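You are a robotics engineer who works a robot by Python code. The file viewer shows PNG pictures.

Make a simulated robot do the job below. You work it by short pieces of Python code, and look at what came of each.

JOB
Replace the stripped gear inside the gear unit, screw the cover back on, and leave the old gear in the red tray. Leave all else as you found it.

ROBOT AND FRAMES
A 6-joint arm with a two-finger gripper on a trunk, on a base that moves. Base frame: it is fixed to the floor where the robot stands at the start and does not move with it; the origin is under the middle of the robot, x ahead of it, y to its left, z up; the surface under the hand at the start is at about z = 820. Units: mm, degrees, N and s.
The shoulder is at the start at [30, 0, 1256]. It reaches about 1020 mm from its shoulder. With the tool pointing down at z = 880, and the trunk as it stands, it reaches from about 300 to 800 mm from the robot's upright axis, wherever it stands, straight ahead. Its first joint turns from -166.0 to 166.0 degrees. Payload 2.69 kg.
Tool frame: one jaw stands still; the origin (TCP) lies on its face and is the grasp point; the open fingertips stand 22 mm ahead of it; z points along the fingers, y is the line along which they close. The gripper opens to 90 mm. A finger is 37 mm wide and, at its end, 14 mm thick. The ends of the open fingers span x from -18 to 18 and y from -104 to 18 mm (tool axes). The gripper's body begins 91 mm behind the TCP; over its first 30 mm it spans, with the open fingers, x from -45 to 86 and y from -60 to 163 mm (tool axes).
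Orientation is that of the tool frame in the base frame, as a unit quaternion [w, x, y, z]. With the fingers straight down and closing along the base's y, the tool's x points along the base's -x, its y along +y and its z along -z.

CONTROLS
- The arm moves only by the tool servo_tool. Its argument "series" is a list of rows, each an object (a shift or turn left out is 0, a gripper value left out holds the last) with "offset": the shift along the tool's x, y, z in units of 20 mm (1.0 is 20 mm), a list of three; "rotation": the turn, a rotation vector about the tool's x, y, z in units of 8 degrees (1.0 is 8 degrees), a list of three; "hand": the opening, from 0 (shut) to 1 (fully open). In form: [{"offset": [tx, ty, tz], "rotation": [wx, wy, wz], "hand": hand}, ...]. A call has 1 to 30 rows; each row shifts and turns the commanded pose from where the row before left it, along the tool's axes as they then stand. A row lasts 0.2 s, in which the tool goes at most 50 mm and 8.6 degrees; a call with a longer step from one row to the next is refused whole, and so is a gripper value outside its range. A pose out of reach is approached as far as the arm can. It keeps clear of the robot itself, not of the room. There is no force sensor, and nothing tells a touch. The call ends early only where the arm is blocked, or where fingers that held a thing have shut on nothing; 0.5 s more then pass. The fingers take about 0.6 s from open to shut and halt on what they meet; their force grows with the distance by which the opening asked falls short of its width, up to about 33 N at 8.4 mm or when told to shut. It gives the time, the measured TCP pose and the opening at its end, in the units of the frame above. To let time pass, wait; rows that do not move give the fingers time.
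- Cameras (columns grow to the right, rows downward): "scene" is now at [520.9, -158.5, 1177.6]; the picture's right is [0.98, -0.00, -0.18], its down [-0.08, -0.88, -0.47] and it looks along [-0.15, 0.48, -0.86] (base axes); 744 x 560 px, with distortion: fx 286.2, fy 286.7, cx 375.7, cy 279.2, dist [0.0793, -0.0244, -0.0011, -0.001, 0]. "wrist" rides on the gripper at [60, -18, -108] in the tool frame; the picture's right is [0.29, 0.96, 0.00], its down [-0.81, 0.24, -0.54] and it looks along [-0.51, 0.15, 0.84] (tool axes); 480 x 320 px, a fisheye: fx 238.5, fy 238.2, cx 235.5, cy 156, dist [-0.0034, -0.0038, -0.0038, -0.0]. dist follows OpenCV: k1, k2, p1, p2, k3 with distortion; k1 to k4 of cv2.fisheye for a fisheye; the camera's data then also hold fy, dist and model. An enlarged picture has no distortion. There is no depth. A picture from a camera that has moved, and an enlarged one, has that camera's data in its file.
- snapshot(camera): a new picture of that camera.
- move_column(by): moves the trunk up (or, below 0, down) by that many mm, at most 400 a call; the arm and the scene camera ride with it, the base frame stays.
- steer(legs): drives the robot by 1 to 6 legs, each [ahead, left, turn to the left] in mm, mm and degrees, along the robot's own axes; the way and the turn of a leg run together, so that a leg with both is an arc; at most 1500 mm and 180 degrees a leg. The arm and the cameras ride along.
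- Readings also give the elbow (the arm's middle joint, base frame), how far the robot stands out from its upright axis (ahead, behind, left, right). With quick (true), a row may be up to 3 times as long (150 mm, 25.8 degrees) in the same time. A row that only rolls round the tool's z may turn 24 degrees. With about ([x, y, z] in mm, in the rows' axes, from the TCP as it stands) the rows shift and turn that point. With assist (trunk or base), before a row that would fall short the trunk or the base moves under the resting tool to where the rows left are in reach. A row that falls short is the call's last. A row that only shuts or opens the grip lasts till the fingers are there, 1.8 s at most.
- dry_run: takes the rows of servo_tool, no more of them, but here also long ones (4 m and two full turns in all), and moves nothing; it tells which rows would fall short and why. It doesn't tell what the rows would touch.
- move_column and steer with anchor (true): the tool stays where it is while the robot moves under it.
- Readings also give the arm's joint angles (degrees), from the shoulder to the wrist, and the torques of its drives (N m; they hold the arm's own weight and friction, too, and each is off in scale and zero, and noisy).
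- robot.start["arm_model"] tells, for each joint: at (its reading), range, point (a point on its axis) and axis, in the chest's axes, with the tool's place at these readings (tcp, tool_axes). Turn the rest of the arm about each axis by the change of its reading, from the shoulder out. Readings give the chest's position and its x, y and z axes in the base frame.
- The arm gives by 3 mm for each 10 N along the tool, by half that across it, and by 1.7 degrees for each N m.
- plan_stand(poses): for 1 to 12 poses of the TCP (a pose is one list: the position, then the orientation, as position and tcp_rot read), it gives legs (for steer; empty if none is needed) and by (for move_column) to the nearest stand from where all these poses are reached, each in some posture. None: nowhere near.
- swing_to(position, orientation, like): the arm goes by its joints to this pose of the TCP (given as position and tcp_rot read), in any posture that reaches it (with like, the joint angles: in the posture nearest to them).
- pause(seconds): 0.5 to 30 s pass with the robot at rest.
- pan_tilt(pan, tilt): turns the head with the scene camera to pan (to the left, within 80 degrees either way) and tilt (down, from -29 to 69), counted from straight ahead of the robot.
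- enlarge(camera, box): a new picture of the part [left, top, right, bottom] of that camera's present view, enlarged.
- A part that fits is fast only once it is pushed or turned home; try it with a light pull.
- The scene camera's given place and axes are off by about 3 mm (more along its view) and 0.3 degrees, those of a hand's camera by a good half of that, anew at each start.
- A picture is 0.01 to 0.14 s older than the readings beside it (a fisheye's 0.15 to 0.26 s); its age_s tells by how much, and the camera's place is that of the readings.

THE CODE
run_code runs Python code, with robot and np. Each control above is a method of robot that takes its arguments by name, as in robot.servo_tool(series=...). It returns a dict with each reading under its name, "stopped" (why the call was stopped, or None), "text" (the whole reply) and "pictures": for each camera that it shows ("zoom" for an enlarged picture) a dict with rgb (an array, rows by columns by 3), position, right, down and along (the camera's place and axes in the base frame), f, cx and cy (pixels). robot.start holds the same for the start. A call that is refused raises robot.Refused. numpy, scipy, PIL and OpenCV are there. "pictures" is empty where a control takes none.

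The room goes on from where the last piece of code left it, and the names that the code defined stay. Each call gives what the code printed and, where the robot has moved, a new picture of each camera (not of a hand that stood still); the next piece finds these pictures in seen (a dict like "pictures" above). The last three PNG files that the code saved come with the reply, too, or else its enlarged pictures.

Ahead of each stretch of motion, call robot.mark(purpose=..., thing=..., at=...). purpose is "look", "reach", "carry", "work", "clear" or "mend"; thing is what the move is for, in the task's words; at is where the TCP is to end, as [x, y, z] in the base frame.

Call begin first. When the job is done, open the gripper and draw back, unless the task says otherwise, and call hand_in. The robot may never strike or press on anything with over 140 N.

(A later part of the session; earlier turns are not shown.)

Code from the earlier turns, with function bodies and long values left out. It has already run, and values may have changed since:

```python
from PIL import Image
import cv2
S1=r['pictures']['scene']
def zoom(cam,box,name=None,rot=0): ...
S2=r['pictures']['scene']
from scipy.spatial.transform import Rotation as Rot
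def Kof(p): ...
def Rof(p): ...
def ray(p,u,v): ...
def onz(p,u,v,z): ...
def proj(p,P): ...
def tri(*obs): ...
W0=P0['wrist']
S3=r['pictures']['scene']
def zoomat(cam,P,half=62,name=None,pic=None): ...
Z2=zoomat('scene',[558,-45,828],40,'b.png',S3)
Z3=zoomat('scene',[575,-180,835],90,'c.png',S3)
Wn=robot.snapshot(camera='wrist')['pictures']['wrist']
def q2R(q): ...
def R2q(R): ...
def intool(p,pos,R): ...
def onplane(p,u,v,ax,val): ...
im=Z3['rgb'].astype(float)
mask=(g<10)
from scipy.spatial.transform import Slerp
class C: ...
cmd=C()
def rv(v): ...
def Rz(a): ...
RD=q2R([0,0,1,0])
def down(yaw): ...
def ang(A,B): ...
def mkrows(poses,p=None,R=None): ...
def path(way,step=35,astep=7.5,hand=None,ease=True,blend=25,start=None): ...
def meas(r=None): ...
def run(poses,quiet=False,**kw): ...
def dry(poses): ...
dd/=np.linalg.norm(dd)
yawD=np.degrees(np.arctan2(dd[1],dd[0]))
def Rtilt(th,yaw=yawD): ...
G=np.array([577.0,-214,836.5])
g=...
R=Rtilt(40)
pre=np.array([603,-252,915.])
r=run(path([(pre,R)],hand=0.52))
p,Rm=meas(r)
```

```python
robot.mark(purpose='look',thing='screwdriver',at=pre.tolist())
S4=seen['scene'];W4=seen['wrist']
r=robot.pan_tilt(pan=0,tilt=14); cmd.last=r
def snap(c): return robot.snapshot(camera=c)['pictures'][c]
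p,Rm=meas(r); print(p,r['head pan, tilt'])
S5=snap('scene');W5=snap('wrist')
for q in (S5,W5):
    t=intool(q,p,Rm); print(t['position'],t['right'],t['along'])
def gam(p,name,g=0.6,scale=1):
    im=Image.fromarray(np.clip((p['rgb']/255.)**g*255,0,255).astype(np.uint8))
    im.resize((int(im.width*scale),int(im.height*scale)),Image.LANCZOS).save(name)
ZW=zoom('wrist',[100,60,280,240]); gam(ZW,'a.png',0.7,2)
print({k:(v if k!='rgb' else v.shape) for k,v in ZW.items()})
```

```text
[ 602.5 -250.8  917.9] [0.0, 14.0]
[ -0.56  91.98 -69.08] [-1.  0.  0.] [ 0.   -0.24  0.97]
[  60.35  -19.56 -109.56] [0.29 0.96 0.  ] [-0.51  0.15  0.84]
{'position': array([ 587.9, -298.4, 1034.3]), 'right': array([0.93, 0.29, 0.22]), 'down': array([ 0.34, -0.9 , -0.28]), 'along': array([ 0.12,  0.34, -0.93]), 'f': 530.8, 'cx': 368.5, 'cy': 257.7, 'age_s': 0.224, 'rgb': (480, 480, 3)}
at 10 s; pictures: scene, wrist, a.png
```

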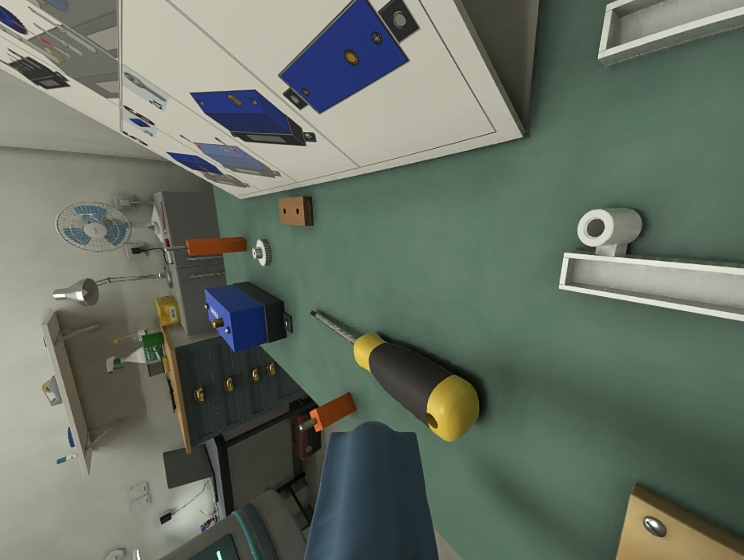

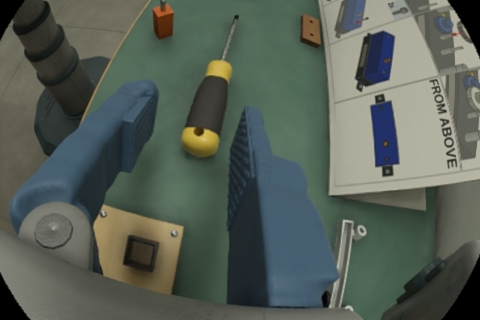

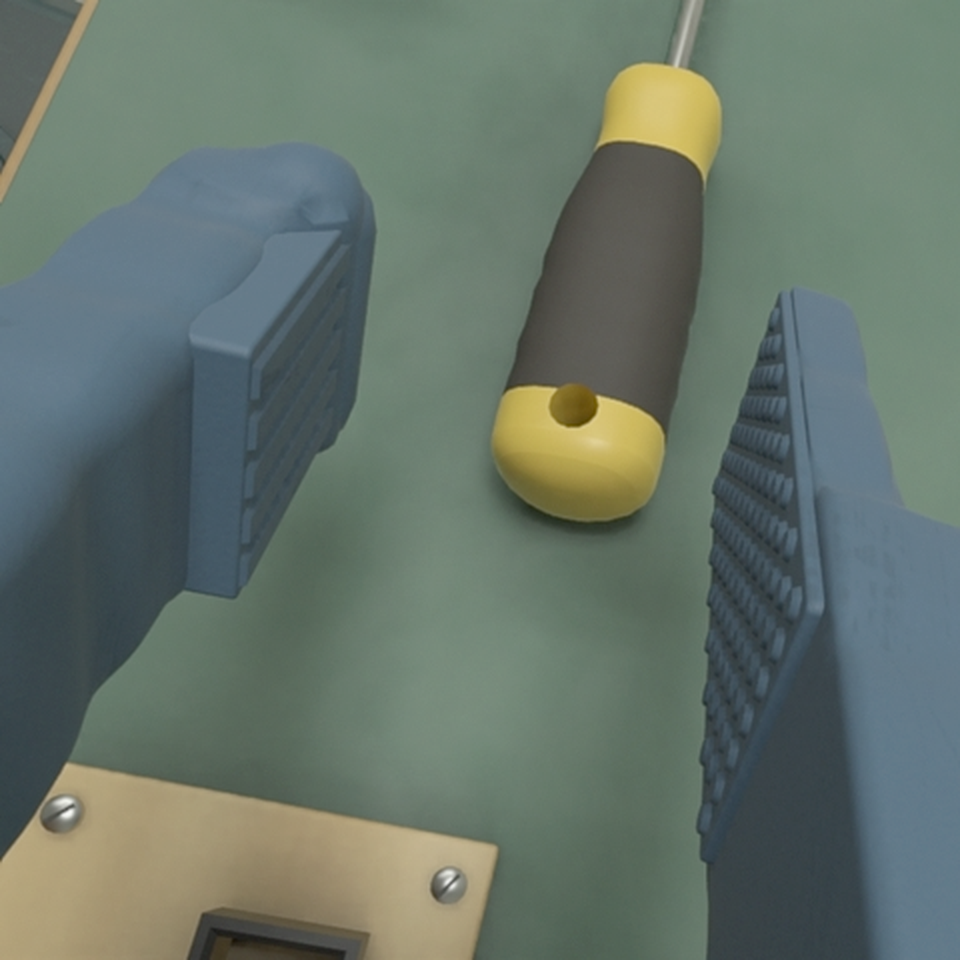

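```python
from scipy.optimize import least_squares
Zt=intool(ZW,p,Rm)
def sym(pic,a,b):
    f=lambda X:np.r_[proj(pic,[X[0],X[1],X[2]])-a,proj(pic,[-X[0],X[1],X[2]])-b]
    s=least_squares(f,[15,-20,-20]); return s.x,s.fun
for nm,pos_ in (('reported',Zt['position']),('nominal',np.array([60,-18,-108.]))):
    Z_=dict(Zt);Z_['position']=pos_
    print(nm)
    print('mov pad rear',sym(Z_,np.array([248,355])/2,np.array([238,595])/2))
    print('mov pad front',sym(Z_,np.array([342,232])/2,np.array([328,440])/2))
    print('fixed pad rear',sym(Z_,np.array([812,612])/2,np.array([704,858])/2))
    print('fixed pad front',sym(Z_,np.array([784,293])/2,np.array([718,475])/2))
    w=sym(Z_,np.array([248,355])/2,np.array([238,595])/2)[0][0]
    for uv in [(342,232),(360,185),(375,215),(300,143),(200,152)]: print(uv,onplane(Z_,uv[0]/2,uv[1]/2,0,w),onplane(Z_,uv[0]/2,uv[1]/2,0,16))
    for uv in [(352,420),(330,448)]: print(uv,onplane(Z_,uv[0]/2,uv[1]/2,0,-w))
St=intool(S5,p,Rm)
ZS=zoom('scene',[290,360,490,510]);gam(ZS,'a.png',0.7,1)
print(sym(St,np.array([329,432]),np.array([416,432])),onplane(St,373,421,1,0),onplane(St,373,421,1,10))
print('tip',tri((S5,311,312),(W5,237,14.5),(Z2,364,201)))
print('hole',tri((S5,433,421),(ZW,287,203),(Z3,393,481)))
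```

```text
reported
mov pad rear (array([ 13.21, -48.6 , -26.19]), array([ 1.03,  0.06, -1.18, -0.07]))
mov pad front (array([ 13.42, -50.28,   5.21]), array([ 1.84,  0.19, -2.06, -0.22]))
fixed pad rear (array([ 14.63,   0.02, -45.24]), array([-0.66, -0.28,  0.78,  0.33]))
fixed pad front (array([14.47,  0.31, 23.24]), array([-0.93, -0.31,  1.03,  0.35]))
(342, 232) [ 13.21 -50.76   5.55] [ 16.   -48.92  -1.26]
(360, 185) [ 13.21 -53.55  21.5 ] [ 16.   -51.54  13.75]
(375, 215) [ 13.21 -49.36  13.2 ] [ 16.   -47.6    5.94]
(300, 143) [ 13.21 -63.72  30.27] [ 16.   -61.11  22.  ]
(200, 152) [ 13.21 -70.66  17.25] [ 16.   -67.64   9.75]
(352, 420) [-13.21 -48.64  10.95]
(330, 448) [-13.21 -48.98   3.38]
nominal
mov pad rear (array([ 13.13, -46.87, -25.12]), array([ 1.03,  0.06, -1.18, -0.07]))
mov pad front (array([ 13.35, -48.54,   6.09]), array([ 1.84,  0.19, -2.06, -0.22]))
fixed pad rear (array([ 14.55,   1.46, -44.06]), array([-0.66, -0.28,  0.78,  0.33]))
fixed pad front (array([14.39,  1.76, 24.01]), array([-0.93, -0.31,  1.03,  0.35]))
(342, 232) [ 13.13 -49.02   6.43] [ 16.   -47.12  -0.57]
(360, 185) [ 13.13 -51.79  22.29] [ 16.   -49.73  14.32]
(375, 215) [ 13.13 -47.63  14.04] [ 16.   -45.82   6.58]
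(300, 143) [ 13.13 -61.9   31.01] [ 16.   -59.22  22.51]
(200, 152) [ 13.13 -68.8   18.06] [ 16.   -65.7   10.35]
(352, 420) [-13.13 -46.91  11.8 ]
(330, 448) [-13.13 -47.25   4.28]
(array([  7.53,  54.05, -26.47]), array([ 0.  ,  0.04,  0.  , -0.04])) [ 0.67  0.   40.41] [ 0.54 10.   28.51]
tip (array([557.22, -30.81, 824.49]), array([0.53, 0.45, 0.66]))
hole (array([ 575.79, -221.57,  848.75]), array([0.47, 0.74, 0.39]))
at 10 s; pictures: a.png
```

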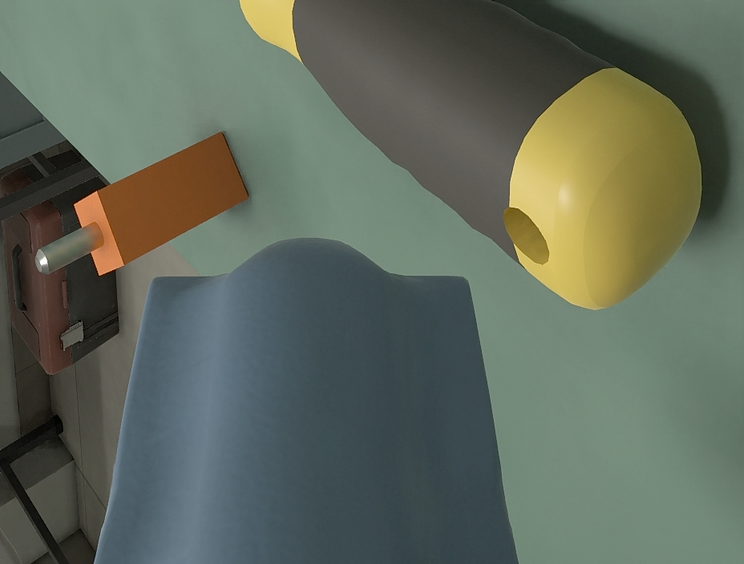

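```python
ZS2=zoom('scene',[295,295,505,455]);gam(ZS2,'a.png',0.7,1)
ZW2=zoom('wrist',[130,5,290,165]);gam(ZW2,'b.png',0.7,2)
def yellow(p):
    im=p['rgb'].astype(float); m=((im[...,0]-im[...,2]>0.35*im[...,0])&(im[...,1]>0.7*im[...,0])&(im[...,0]>50)).astype(np.uint8)
    m=cv2.morphologyEx(m,cv2.MORPH_OPEN,np.ones((3,3),np.uint8))
    n,l,s,c=cv2.connectedComponentsWithStats(m); return [(s[i].tolist(),c[i].round(1)) for i in range(1,n) if s[i,4]>300]
for q in (Z3,ZS2,ZW2): print(yellow(q))
```

```text
[([295, 102, 104, 102, 8549], array([345.7, 151.5])), ([329, 455, 136, 86, 8037], array([399.6, 499.2]))]
[([207, 140, 117, 137, 7923], array([251.7, 194.3])), ([461, 284, 189, 229, 31348], array([556.3, 399.3]))]
[([0, 0, 67, 137, 717], array([31.4, 68.2])), ([248, 215, 66, 61, 2743], array([282.8, 241. ])), ([191, 386, 93, 74, 5418], array([236.5, 422. ]))]
at 10 s; pictures: a.png, b.png
```

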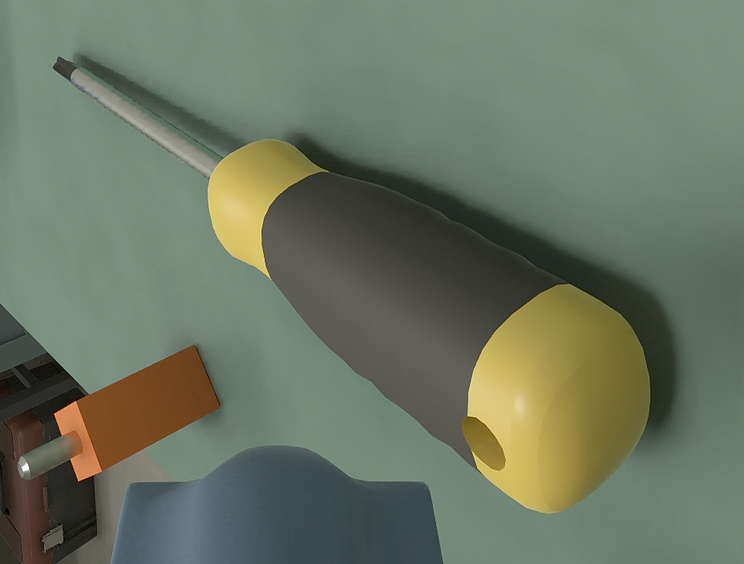

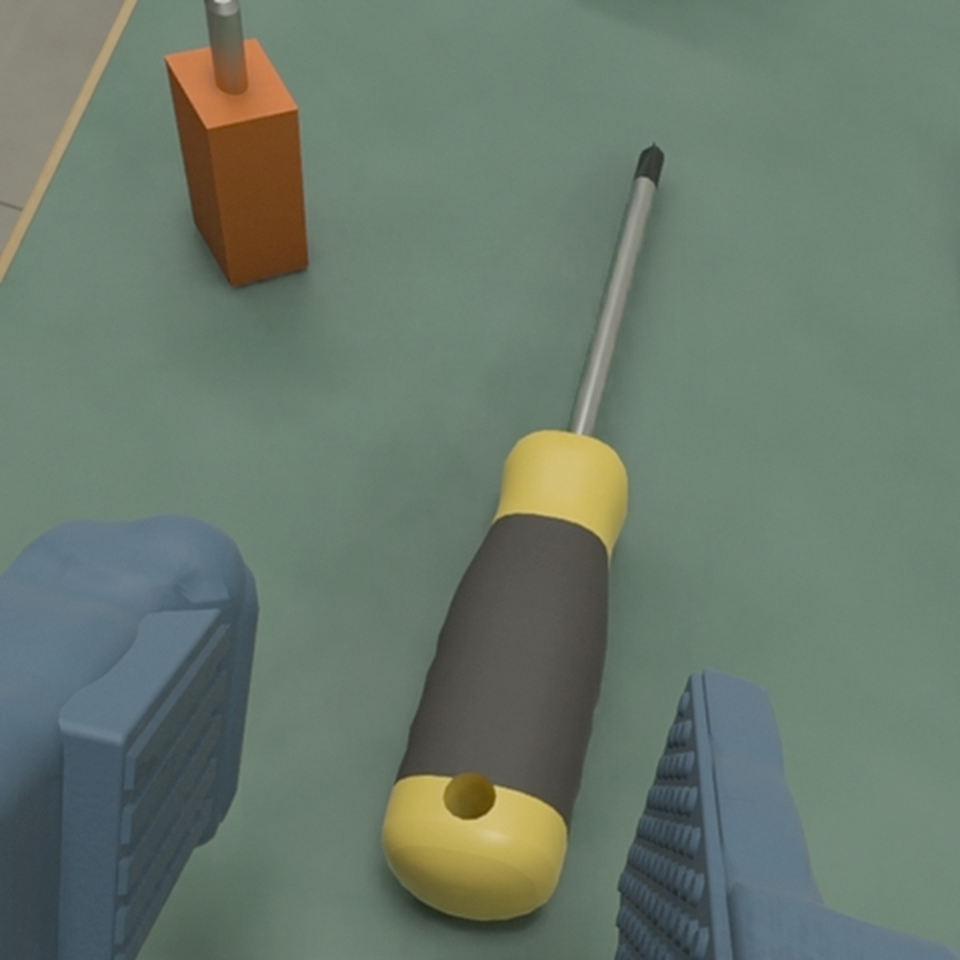

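```python
def plane(p,a,b):
    o,d1=ray(p,*a);_,d2=ray(p,*b);n=np.cross(d1,d2);n/=np.linalg.norm(n);return n,n@o
pl=[plane(ZS2,(74,75),(215,168)),plane(ZW2,(646/2,182/2),(583/2,432/2))]
o,d1=ray(Z2,378,303);_,d2=ray(Z3,335,100);n=np.cross(d1,d2);n/=np.linalg.norm(n);pl.append((n,n@o))
for y in (-32,-42,-133,-180,-220):
    A=np.array([[n[0],n[2]] for n,c in pl]);b=np.array([c-n[1]*y for n,c in pl]);x=np.linalg.lstsq(A,b,rcond=None)[0];print(y,x,A@x-b)
# section at the yellow/black border
def onpl(p,u,v,P,n):
    o,d=ray(p,u,v);return o+d*((P-o)@n)/(d@n)
Pb=np.array([577,-219.5,834.])
for uv in [(568,285),(540,291),(510,316),(485,346),(471,380),(468,410),(478,470)]: print('S',onpl(ZS2,*uv,Pb,dd))
for uv in [(398,779),(420,775),(500,786),(540,802),(567,826)]: print('W',onpl(ZW2,uv[0]/2,uv[1]/2,Pb,dd))
print('post2 base corner',tri((ZS2,197,346),(ZW2,307/2,267/2)),tri((ZS2,220,406),(ZW2,233/2,285/2)))
```

```text
-32 [557.46 824.32] [-0.14  0.93 -0.84]
-42 [558.55 824.78] [-0.14  0.96 -0.86]
-133 [568.46 828.91] [-0.18  1.25 -1.12]
-180 [573.57 831.05] [-0.2   1.39 -1.25]
-220 [577.93 832.87] [-0.22  1.52 -1.36]
S [ 594.38 -217.51  827.95]
S [ 596.4  -217.27  835.73]
S [ 595.04 -217.43  843.29]
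S [ 592.31 -217.74  849.17]
S [ 587.73 -218.27  852.18]
S [ 582.6  -218.86  852.57]
S [ 569.95 -220.31  849.38]
W [ 562.77 -221.13  841.9 ]
W [ 566.55 -220.7   846.21]
W [ 580.37 -219.11  850.48]
W [ 587.8  -218.26  848.13]
W [ 593.95 -217.56  840.49]
post2 base corner (array([ 497.04, -102.4 ,  818.34]), array([0.12, 0.12])) (array([ 485.2 , -114.87,  818.42]), array([0.29, 0.29]))
at 10 s; pictures: none, as the robot has not moved
```

```python
def sync():
    cmd.p,cmd.R=meas()
sync()
R=Rtilt(40); G=np.array([574.7,-190,835.5])
def tcp_for(P,R,pt): return np.array(P,float)-R@np.array(pt,float)
g=tcp_for(G,R,[-6,-21,12]); print(g,'corner z',(g+R@[-16,0,22])[2])
robot.mark(purpose='reach',thing='screwdriver',at=g.tolist())
r=run(path([(g+[0,0,35],R),(g+[0,0,9],R)],step=25))
p,Rm=meas()
S6=snap('scene');W6=snap('wrist')
ZW=zoom('wrist',[100,20,300,220]); gam(ZW,'a.png',0.7,2)
```

```text
[ 596.17 -192.91  847.81] corner z 821.4116794719448
t 11.7 pos [ 594.  -192.   856.8] err [-2.17  0.91 -0.01] aerr [ 0.16  0.01 -0.18] gap 46.6 q [32.5, 83.6, 0.0, 53.6, 36.7, 81.6, 31.9] tau [-1.35, -37.03, 0.34, -6.95, 0.64, 0.94, -0.2]
at 12 s; pictures: scene, wrist, a.png
```

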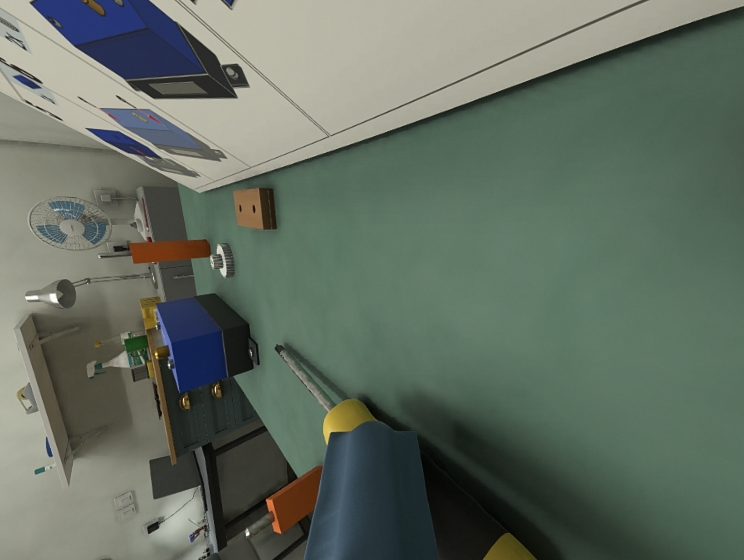

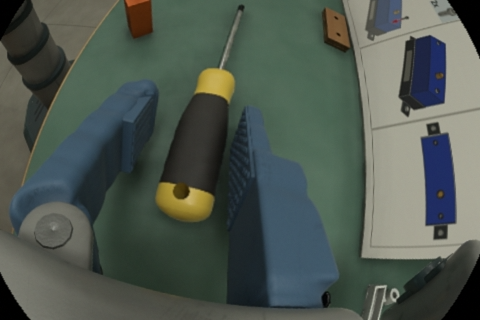

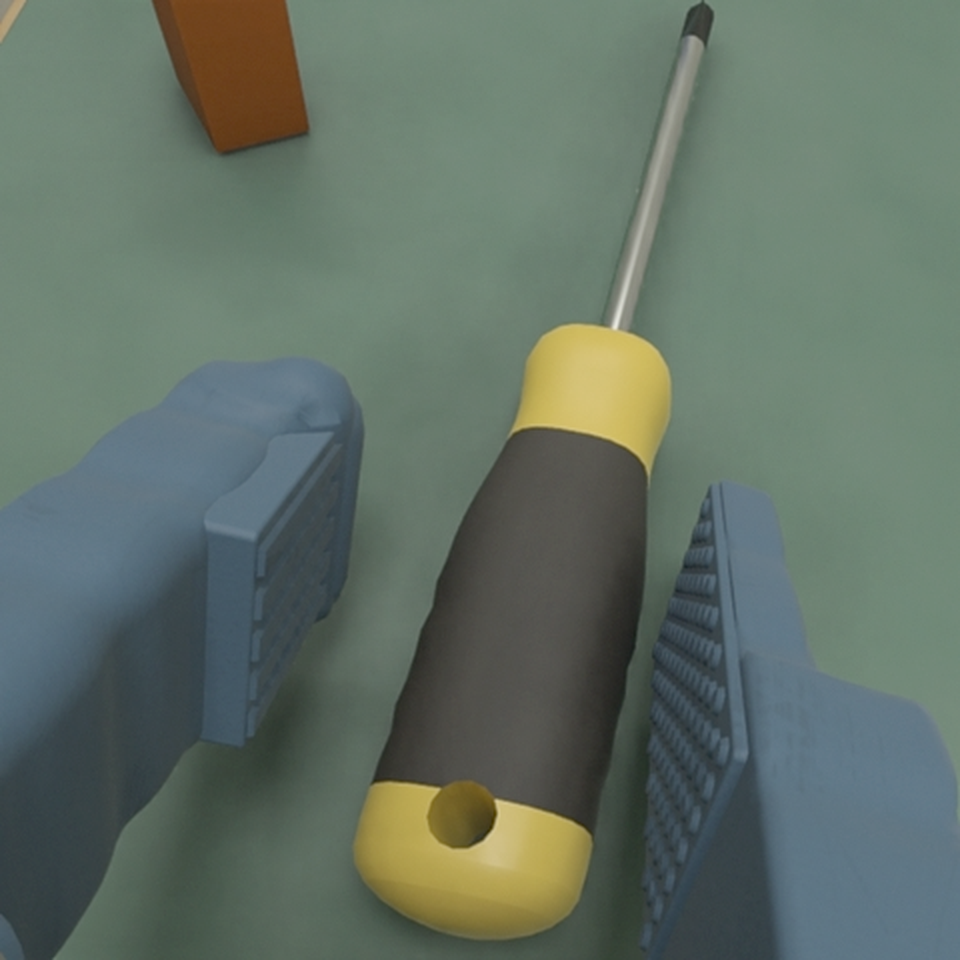

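```python
Zt=intool(ZW,p,Rm)
for uv in [(374,783),(592,838),(436,600),(641,630)]:
    X=onz(ZW,uv[0]/2,uv[1]/2,835.5); print(X,Rm.T@(X-p))
print('post2',tri((ZW,309/2,133/2),(ZW2,307/2,267/2),(ZS2,197,346)),tri((ZW,309/2,133/2),(ZW2,307/2,267/2)))
tgt=cmd.p+[0,0,-9.3]+R[:,1]*(-2.0)
r=run([(cmd.p+[0,0,-6],R),(tgt,R),(tgt,R,0.0)])
gD=(meas()[0].copy(),meas()[1].copy())
ZW3=zoom('wrist',[100,20,300,220]); gam(ZW3,'a.png',0.7,2)
```

```text
[ 560.74 -222.29  835.5 ] [-33.11 -36.62  -6.36]
[ 593.72 -219.29  835.5 ] [-33.71  -3.51  -7.05]
[ 558.24 -192.4   835.5 ] [-13.84 -35.57  16.61]
[ 590.23 -184.74  835.5 ] [-11.4   -2.89  19.55]
post2 (array([ 496.53, -102.72,  818.07]), array([1.24, 0.54, 0.72])) (array([ 502.27, -113.95,  830.28]), array([0.43, 0.43]))
t 13.5 pos [ 593.1 -191.8  848.8] err [-1.08  1.34  1.29] aerr [ 0.4  -0.41 -0.06] gap 32.5 q [32.4, 84.5, 0.0, 53.0, 36.5, 81.1, 31.9] tau [-1.87, -36.45, 0.06, -7.35, 0.75, 0.91, -0.22]
at 14 s; pictures: scene, wrist, a.png
```

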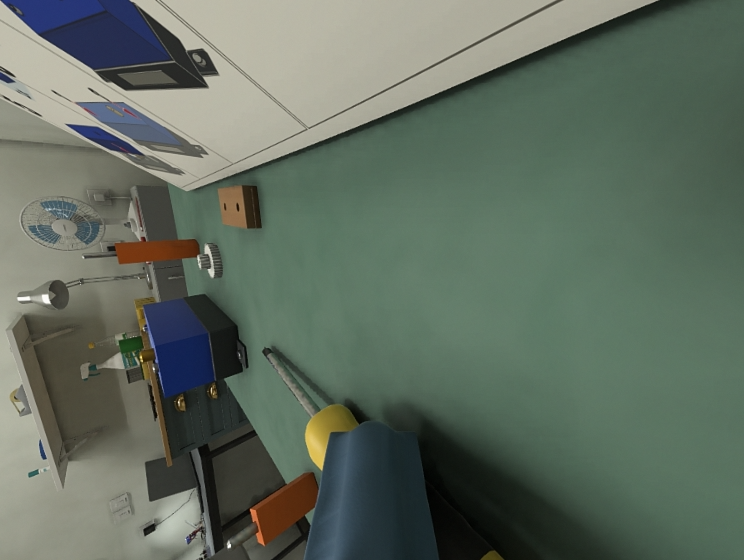

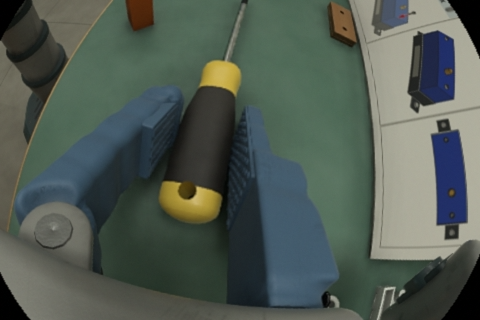

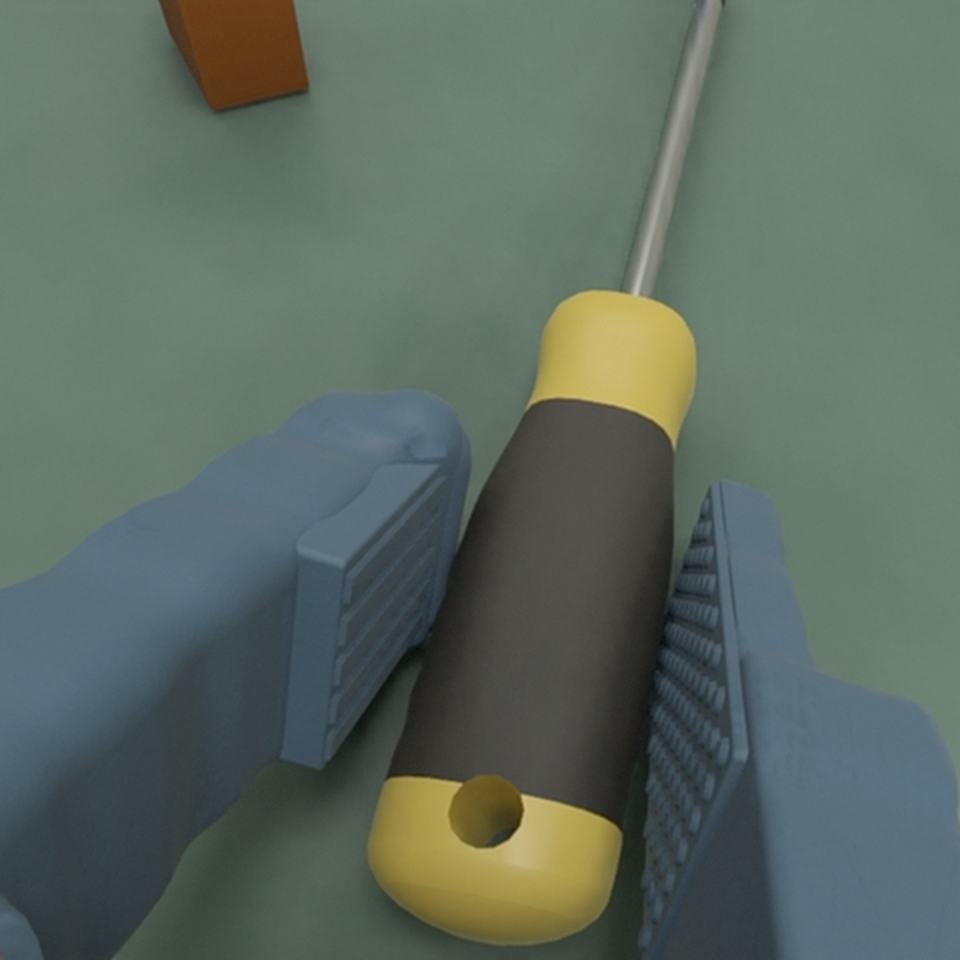

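```python
S7=snap('scene')
p,Rm=meas(); tipT=Rm.T@(np.array([557.3,-31,824])-p); axT=Rm.T@np.array([-0.109,0.993,-0.047]);axT/=np.linalg.norm(axT);print(tipT,axT)
robot.mark(purpose='carry',thing='screwdriver',at=(cmd.p+[0,0,40]).tolist())
r=run(path([(cmd.p+[0,0,40],R)],step=20))
p,Rm=meas()
ZS=zoom('scene',[235,325,375,431]);gam(ZS,'a.png',0.7,1)
ZW=zoom('wrist',[185,0,285,60]);gam(ZW,'b.png',0.7,2)
```

```text
[ 87.35 -16.18 140.93] [0.61 0.01 0.79]
t 14.5 pos [ 593.7 -194.6  887. ] err [-0.48 -1.46 -0.51] aerr [ 0.25 -0.21 -0.14] gap 32.5 q [32.7, 79.5, 0.0, 57.4, 36.6, 81.8, 32.1] tau [-1.45, -36.73, 0.03, -7.61, 0.74, 1.24, -0.2]
at 15 s; pictures: scene, wrist, a.png, b.png
```

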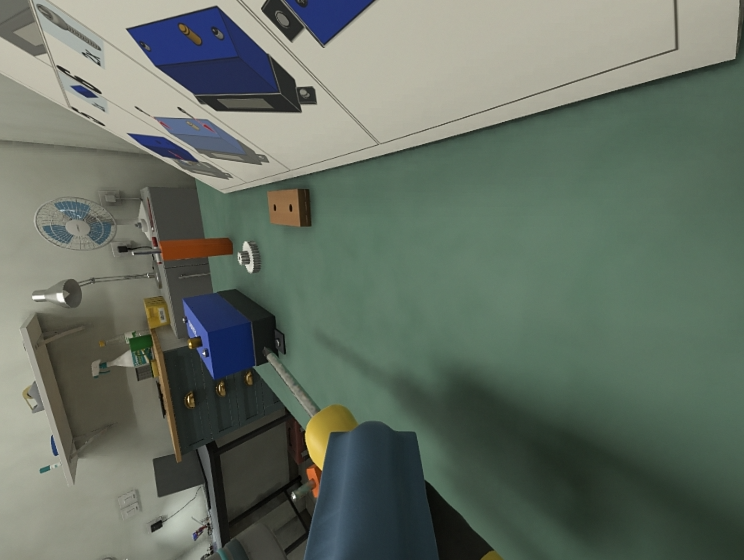

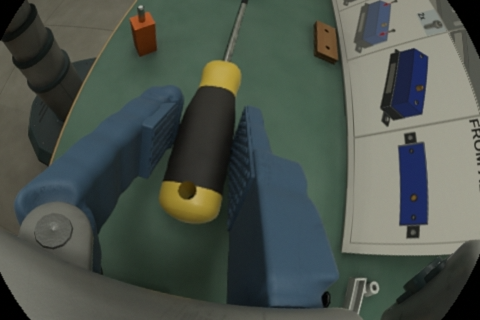

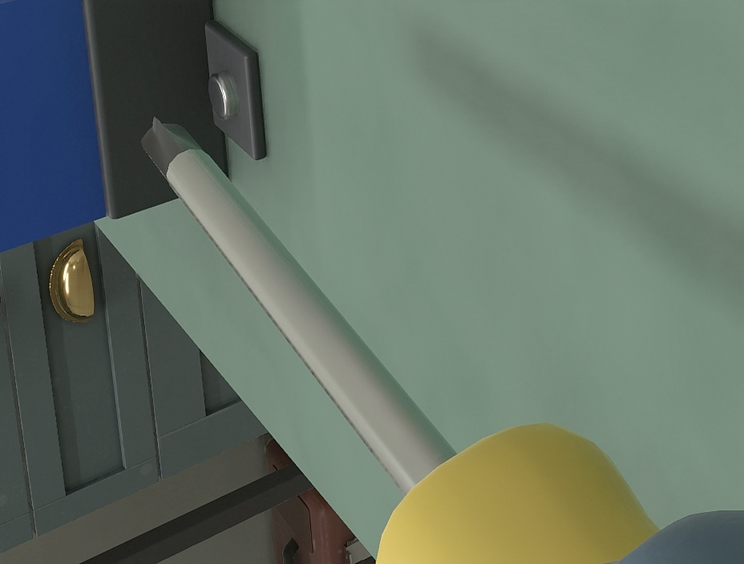

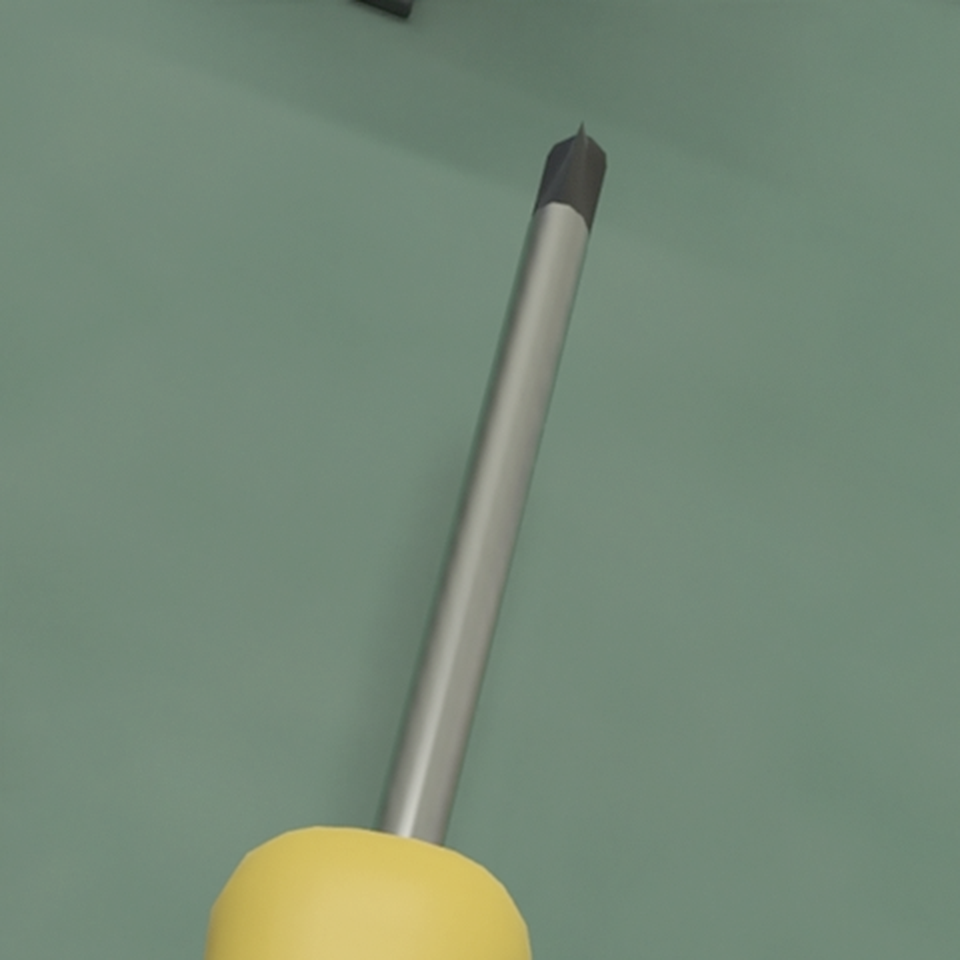

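```python
def ppath(way,pt,**kw):
    """path for a point pt (tool frame) that rides with the tool"""
    pt=np.array(pt,float)
    ps=path(way,start=(cmd.p+cmd.R@pt,cmd.R),**kw)
    return [[q[0]-q[1]@pt,q[1],q[2]] for q in ps]
def align(ax):
    ax=np.array(ax,float)/np.linalg.norm(ax); c=np.cross(ax,[0,0,1.]); s=np.linalg.norm(c)
    return np.eye(3) if s<1e-9 else Rot.from_rotvec(c/s*np.arctan2(s,ax[2])).as_matrix()
def line2(pl1,pl2):
    d=np.cross(pl1[0],pl2[0]);d/=np.linalg.norm(d);d*=np.sign(d[2])
    P=np.linalg.solve(np.array([pl1[0],pl2[0],[0,0,1.]]),[pl1[1],pl2[1],12.]);return P,d
a=intool(ZS,p,Rm);b=intool(ZW,p,Rm)
P_,d_=line2(plane(a,(185,168),(432,472)),plane(b,(563/2,222/2),(412/2,838/2)));print(P_,d_)
X,e=tri((a,185,168),(b,563/2,222/2));print(X,e,X+d_*10)
axT=d_;tipT=X+d_*10
SC1=np.array([506.9,64.7,892]);SC2=np.array([492.6,182,892.])
Rv=down(-128)@align(axT)
Rmid=Slerp([0,1],Rot.from_matrix([cmd.R,Rv]))(0.55).as_matrix()
ps=ppath([([540,-5,935],Rmid),(SC1+[0,0,22],Rv)],tipT,step=20,astep=7.5)
print(len(ps),max(np.linalg.norm(r_['offset'])*20 for r_ in mkrows(ps)))
r=dry(ps)
if 'every row is in reach' in r['text']:
    robot.mark(purpose='carry',thing='screwdriver',at=ps[-1][0].tolist())
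    r=run(ps); print(r['text'])
    ZS=zoomat('scene',SC1+[0,0,8],45);gam(ZS,'a.png',0.7,1)
    ZW=zoom('wrist',[215,0,275,30]);gam(ZW,'b.png',0.7,2)
```

```text
[ -8.01 -16.01  12.  ] [0.6 0.  0.8]
[ 78.8  -15.65 126.8 ] [0.44 0.44] [ 84.83 -15.64 134.77]
14 29.457549127570303
every row is in reach
t 17.8 pos [ 524.3   68.7 1071.6] err [-3.49  2.91 -1.04] aerr [-0.22 -0.16 -0.14] gap 32.5 q [-17.4, 46.1, 0.0, 90.4, -20.9, 76.3, 156.2] tau [-2.27, -31.0, 0.6, -7.18, -0.29, 0.91, -0.11]
time_s: 17.8
position: [524.3, 68.7, 1071.6]
tcp_rot: [0.141, 0.851, 0.417, -0.287]
finger_gap: 32.5
joint angles: [-17.4, 46.1, 0.0, 90.4, -20.9, 76.3, 156.2]
joint torques: [-2.27, -31.0, 0.6, -7.18, -0.29, 0.91, -0.11]
elbow: [334.9, 93.4, 1508.2]
joints allow a turn about the tool's z of: [10.0, -320.0]
trunk travel left (down, up): [-325.0, 215.0]
robot x, y, heading: [0.5, 1.4, 0.1]
stands out: [691.0, 270.0, 270.0, 270.0]
chest position: [3.1, 2.1, 1255.2]
chest axes: [[1.0, -0.0001, -0.0035], [0.0001, 1.0, -0.001], [0.0035, 0.001, 1.0]]
head pan, tilt: [0.0, 14.0]
at 18 s; pictures: scene, wrist, a.png, b.png
```

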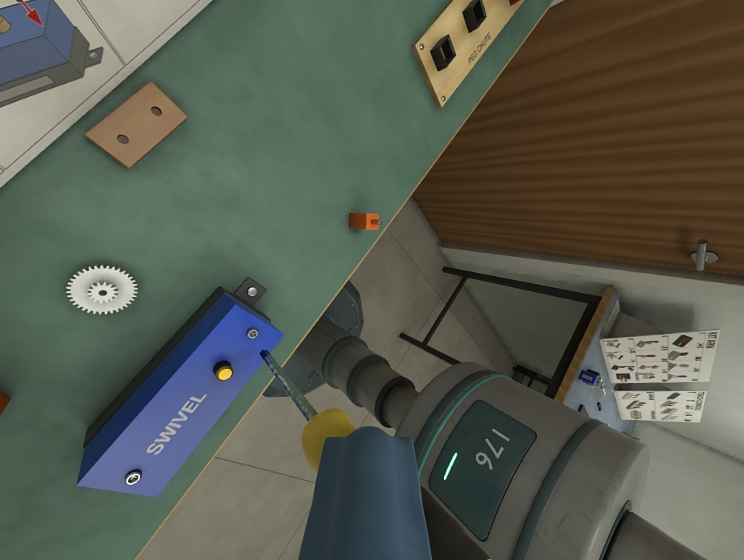

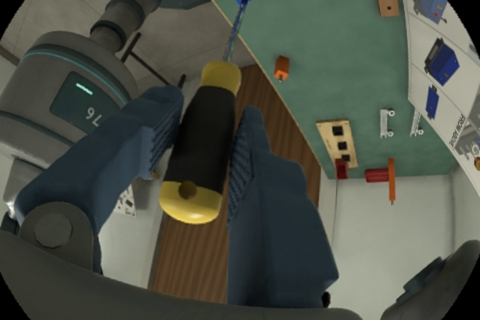

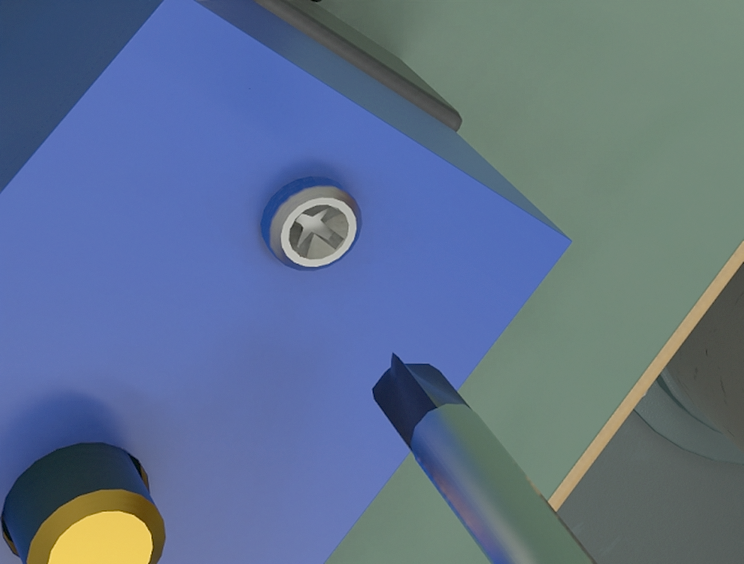

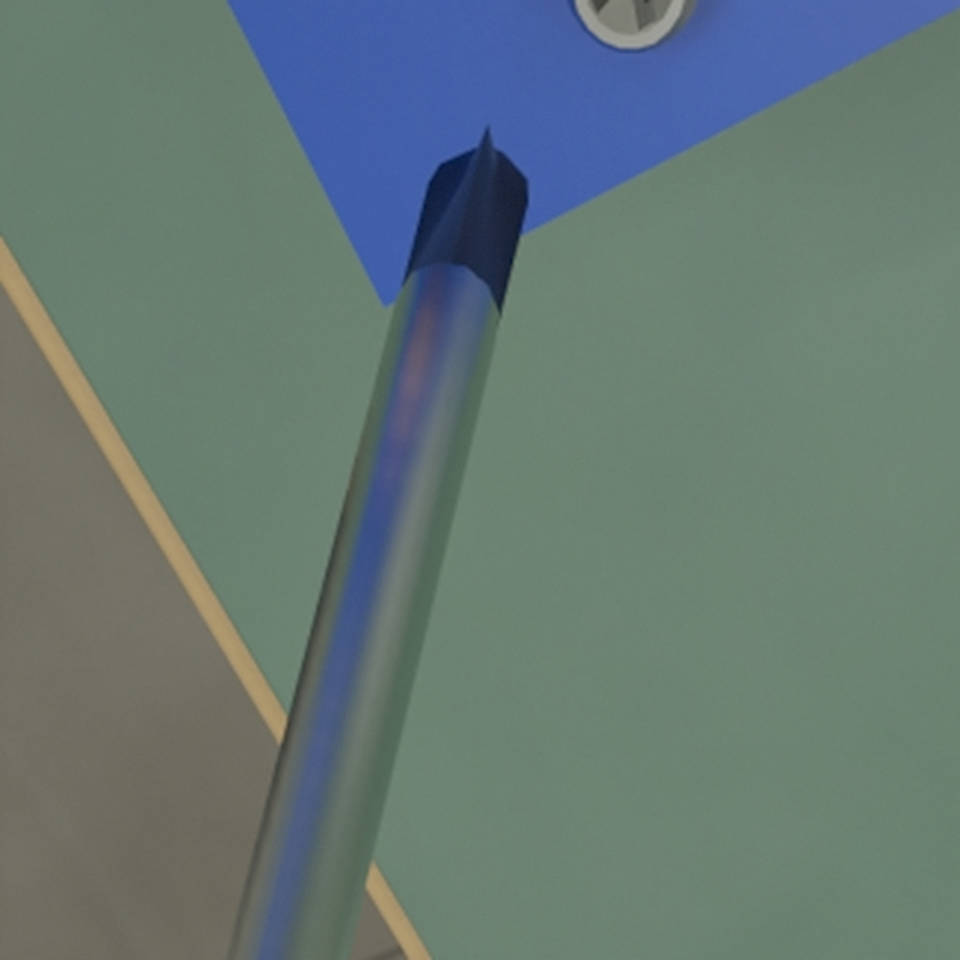

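```python
p,Rm=meas()
S8=snap('scene');t=intool(S8,p,Rm);np.set_printoptions(precision=3);print(t['position'],t['right'],t['along'])
t=intool(S7,*gD);print(t['position'],t['right'],t['along']);np.set_printoptions(precision=2)
ZW=zoom('wrist',[212,0,282,8]);gam(ZW,'b.png',0.7,2)
def rect(pic,Cc,half=8,res=30,name=None,g=0.8):
    """top-down view of plane z=Cc[2]; right=+x, up=+y"""
    n=int(2*half*res);s=(np.arange(n)-n/2+.5)/res
    X,Y=np.meshgrid(Cc[0]+s,Cc[1]-s);uv=proj(pic,np.c_[X.ravel(),Y.ravel(),np.full(n*n,Cc[2])]).reshape(n,n,2).astype(np.float32)
    im=cv2.remap(pic['rgb'],uv[...,0],uv[...,1],cv2.INTER_CUBIC);im=((im/255.)**g*255).astype(np.uint8)
    if name: Image.fromarray(im).save(name)
    return im
c1=onz(ZS,318.5,232,892);print(c1)
ZSb=zoomat('scene',SC2,45);gam(ZSb,'c.png',0.7,1)
Image.fromarray(np.hstack([rect(ZS,c1),rect(ZSb,SC2)])).save('a.png')
```

```text
[ -0.476  93.18  -70.08 ] [-1.  0. -0.] [-0.    -0.242  0.97 ]
[ -0.65   92.714 -69.473] [-1.     0.001 -0.   ] [-0.    -0.241  0.971]
[511.14  64.38 892.  ]
at 18 s; pictures: b.png, c.png, a.png
```

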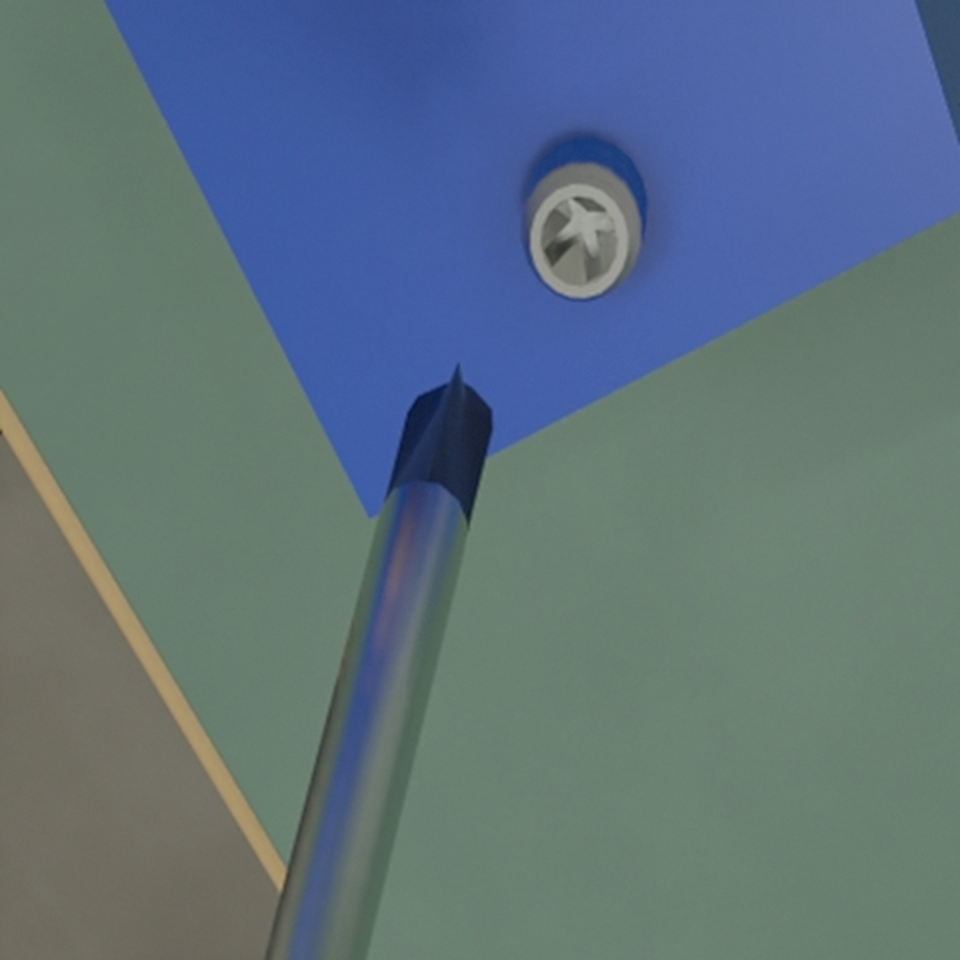

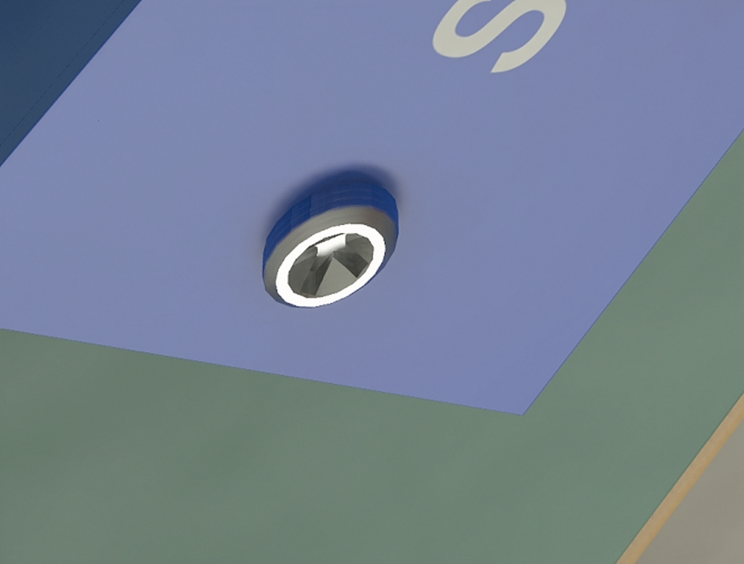

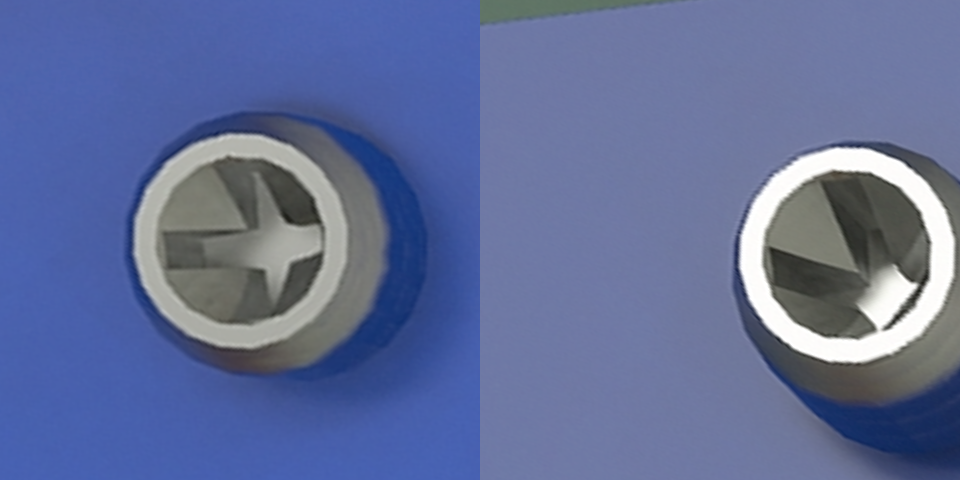

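```python
Xs,e=tri((ZS,318.5,232),(ZW,579/2,241/2));print('screw',Xs,e)
Xb,e=tri((ZS,440,425),(ZW,428/2,513/2));print('band',Xb,e)
print('blade top',tri((ZS,394.5,353),(ZW,458/2,364/2)))
print('cover corner',tri((ZS,571,240),(ZW,371/2,519/2)))
zt=Xb[2]-8
a=rect(ZS,[Xb[0],Xb[1],zt],g=0.5);b=rect(ZW,[Xb[0],Xb[1],zt],g=0.5)
Image.fromarray(np.hstack([a,b,rect(ZW,Xs)])).save('a.png')
print(onz(Z2,364,201,824),onz(Z2,378,303,824.5),onz(Z2,346,222,824),onz(Z2,387,217,824),onz(Z2,356,203,824),onz(Z2,372,202,824))
rect(Z2,[557.3,-36,824],half=10,res=30,name='b.png',g=0.4)
print(p+Rm@tipT, Rm@axT)
```

```text
screw [509.34  63.86 892.61] [1.97 1.97]
band [504.29  67.38 926.51] [1.62 1.62]
blade top (array([503.21,  66.8 , 908.95]), array([1.49, 1.49]))
cover corner (array([485.52,  49.07, 888.81]), array([2.15, 2.15]))
[556.62 -30.84 824.  ] [558.16 -46.08 824.5 ] [554.06 -33.97 824.  ] [559.76 -33.23 824.  ] [555.5  -31.14 824.  ] [557.73 -30.99 824.  ]
[503.34  67.03 912.98] [-0. -0. -1.]
at 18 s; pictures: a.png, b.png
```

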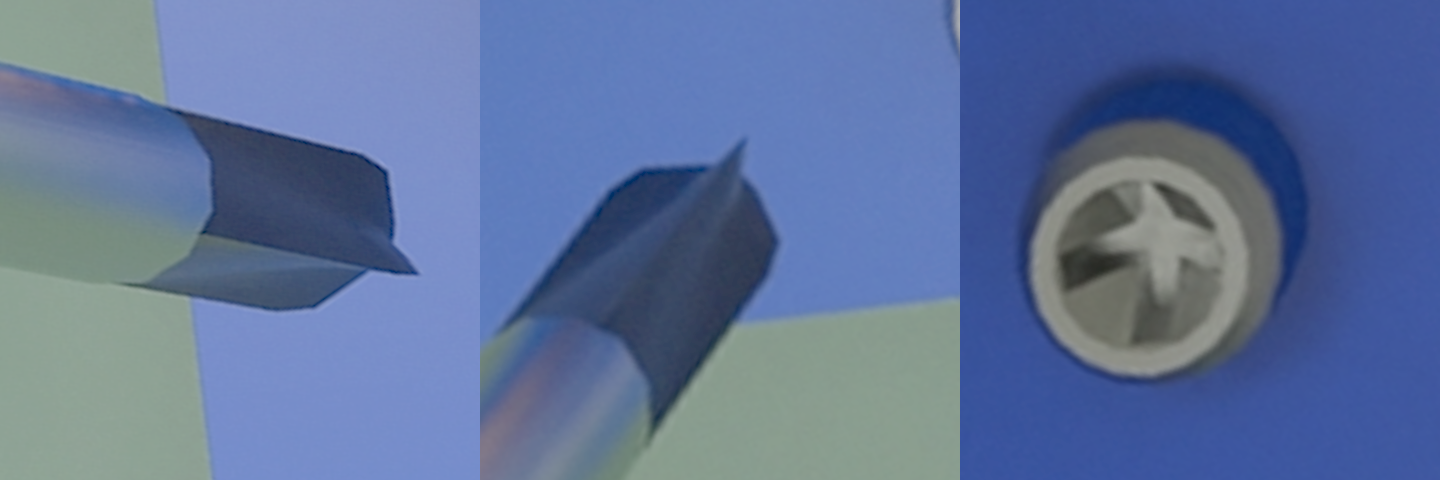

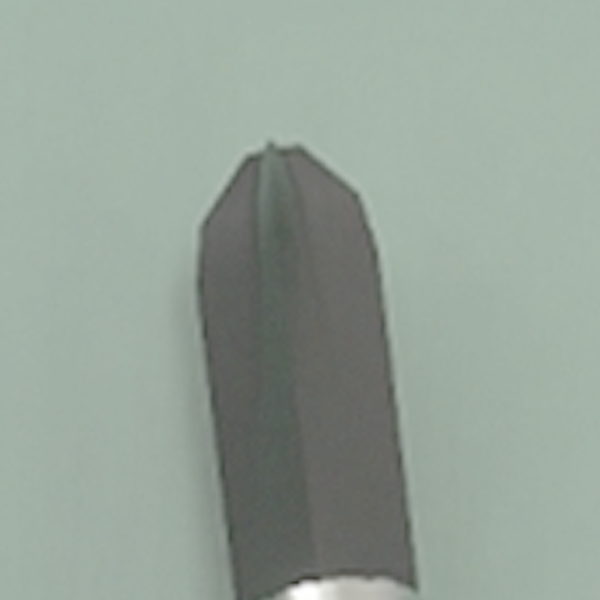

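```python
def r2w(Cc,u,v,half=8,res=30): 
    n=2*half*res; return np.array([Cc[0]+(u-n/2+.5)/res,Cc[1]-(v-n/2+.5)/res,Cc[2]])
Cc=[Xb[0],Xb[1],zt]
ua=proj(ZS,r2w(Cc,386,256));ub=proj(ZW,r2w(Cc,727-480,175))
Xt,e=tri((ZS,*ua),(ZW,*ub));print(Xt,e,Xt-Xb)
tipT=Rm.T@(Xb+Rm@axT*15-p);print(tipT)
sync()
Rv=down(-94)@align(axT)
ps=ppath([(Xs+[0,0,4],Rv)],tipT,step=10,astep=7.5)
robot.mark(purpose='reach',thing='near cover screw',at=ps[-1][0].tolist())
r=run(ps);p,Rm=meas()
def wzoom(P,half=35):
    w=snap('wrist');u,v=proj(w,P)
    if v<half*0.6: return zoom('wrist',[u-half,0,u+half,max(8,2*v)])
    hv=min(half,v,320-v); return zoom('wrist',[u-half,v-hv,u+half,v+hv])
def both(P,g=0.7,hs=40,hw=30):
    a=zoomat('scene',P,hs);b=wzoom(P,hw)
    A=np.zeros((564,744+480,3),np.uint8);A[:,:744]=a['rgb'];A[:480,744:]=b['rgb']
    Image.fromarray(((A/255.)**g*255).astype(np.uint8)).save('a.png');return a,b
ZS,ZW=both(Xs)
Image.fromarray(np.hstack([rect(ZS,Xs,g=0.6),rect(ZW,Xs,g=0.6)])).save('b.png')
```

```text
[503.83  67.15 912.01] [1.62 1.62] [ -0.46  -0.23 -14.51]
[ 86.37 -15.08 135.44]
t 20.1 pos [ 528.1   72.5 1056.5] err [ 2.67 -3.17 -0.21] aerr [0.16 0.16 0.05] gap 32.5 q [-23.0, 41.8, 0.0, 103.0, -37.9, 60.4, 143.9] tau [-1.3, -29.23, -0.22, -6.03, -0.63, 0.84, -0.19]
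at 20 s; pictures: scene, wrist, a.png, b.png
```

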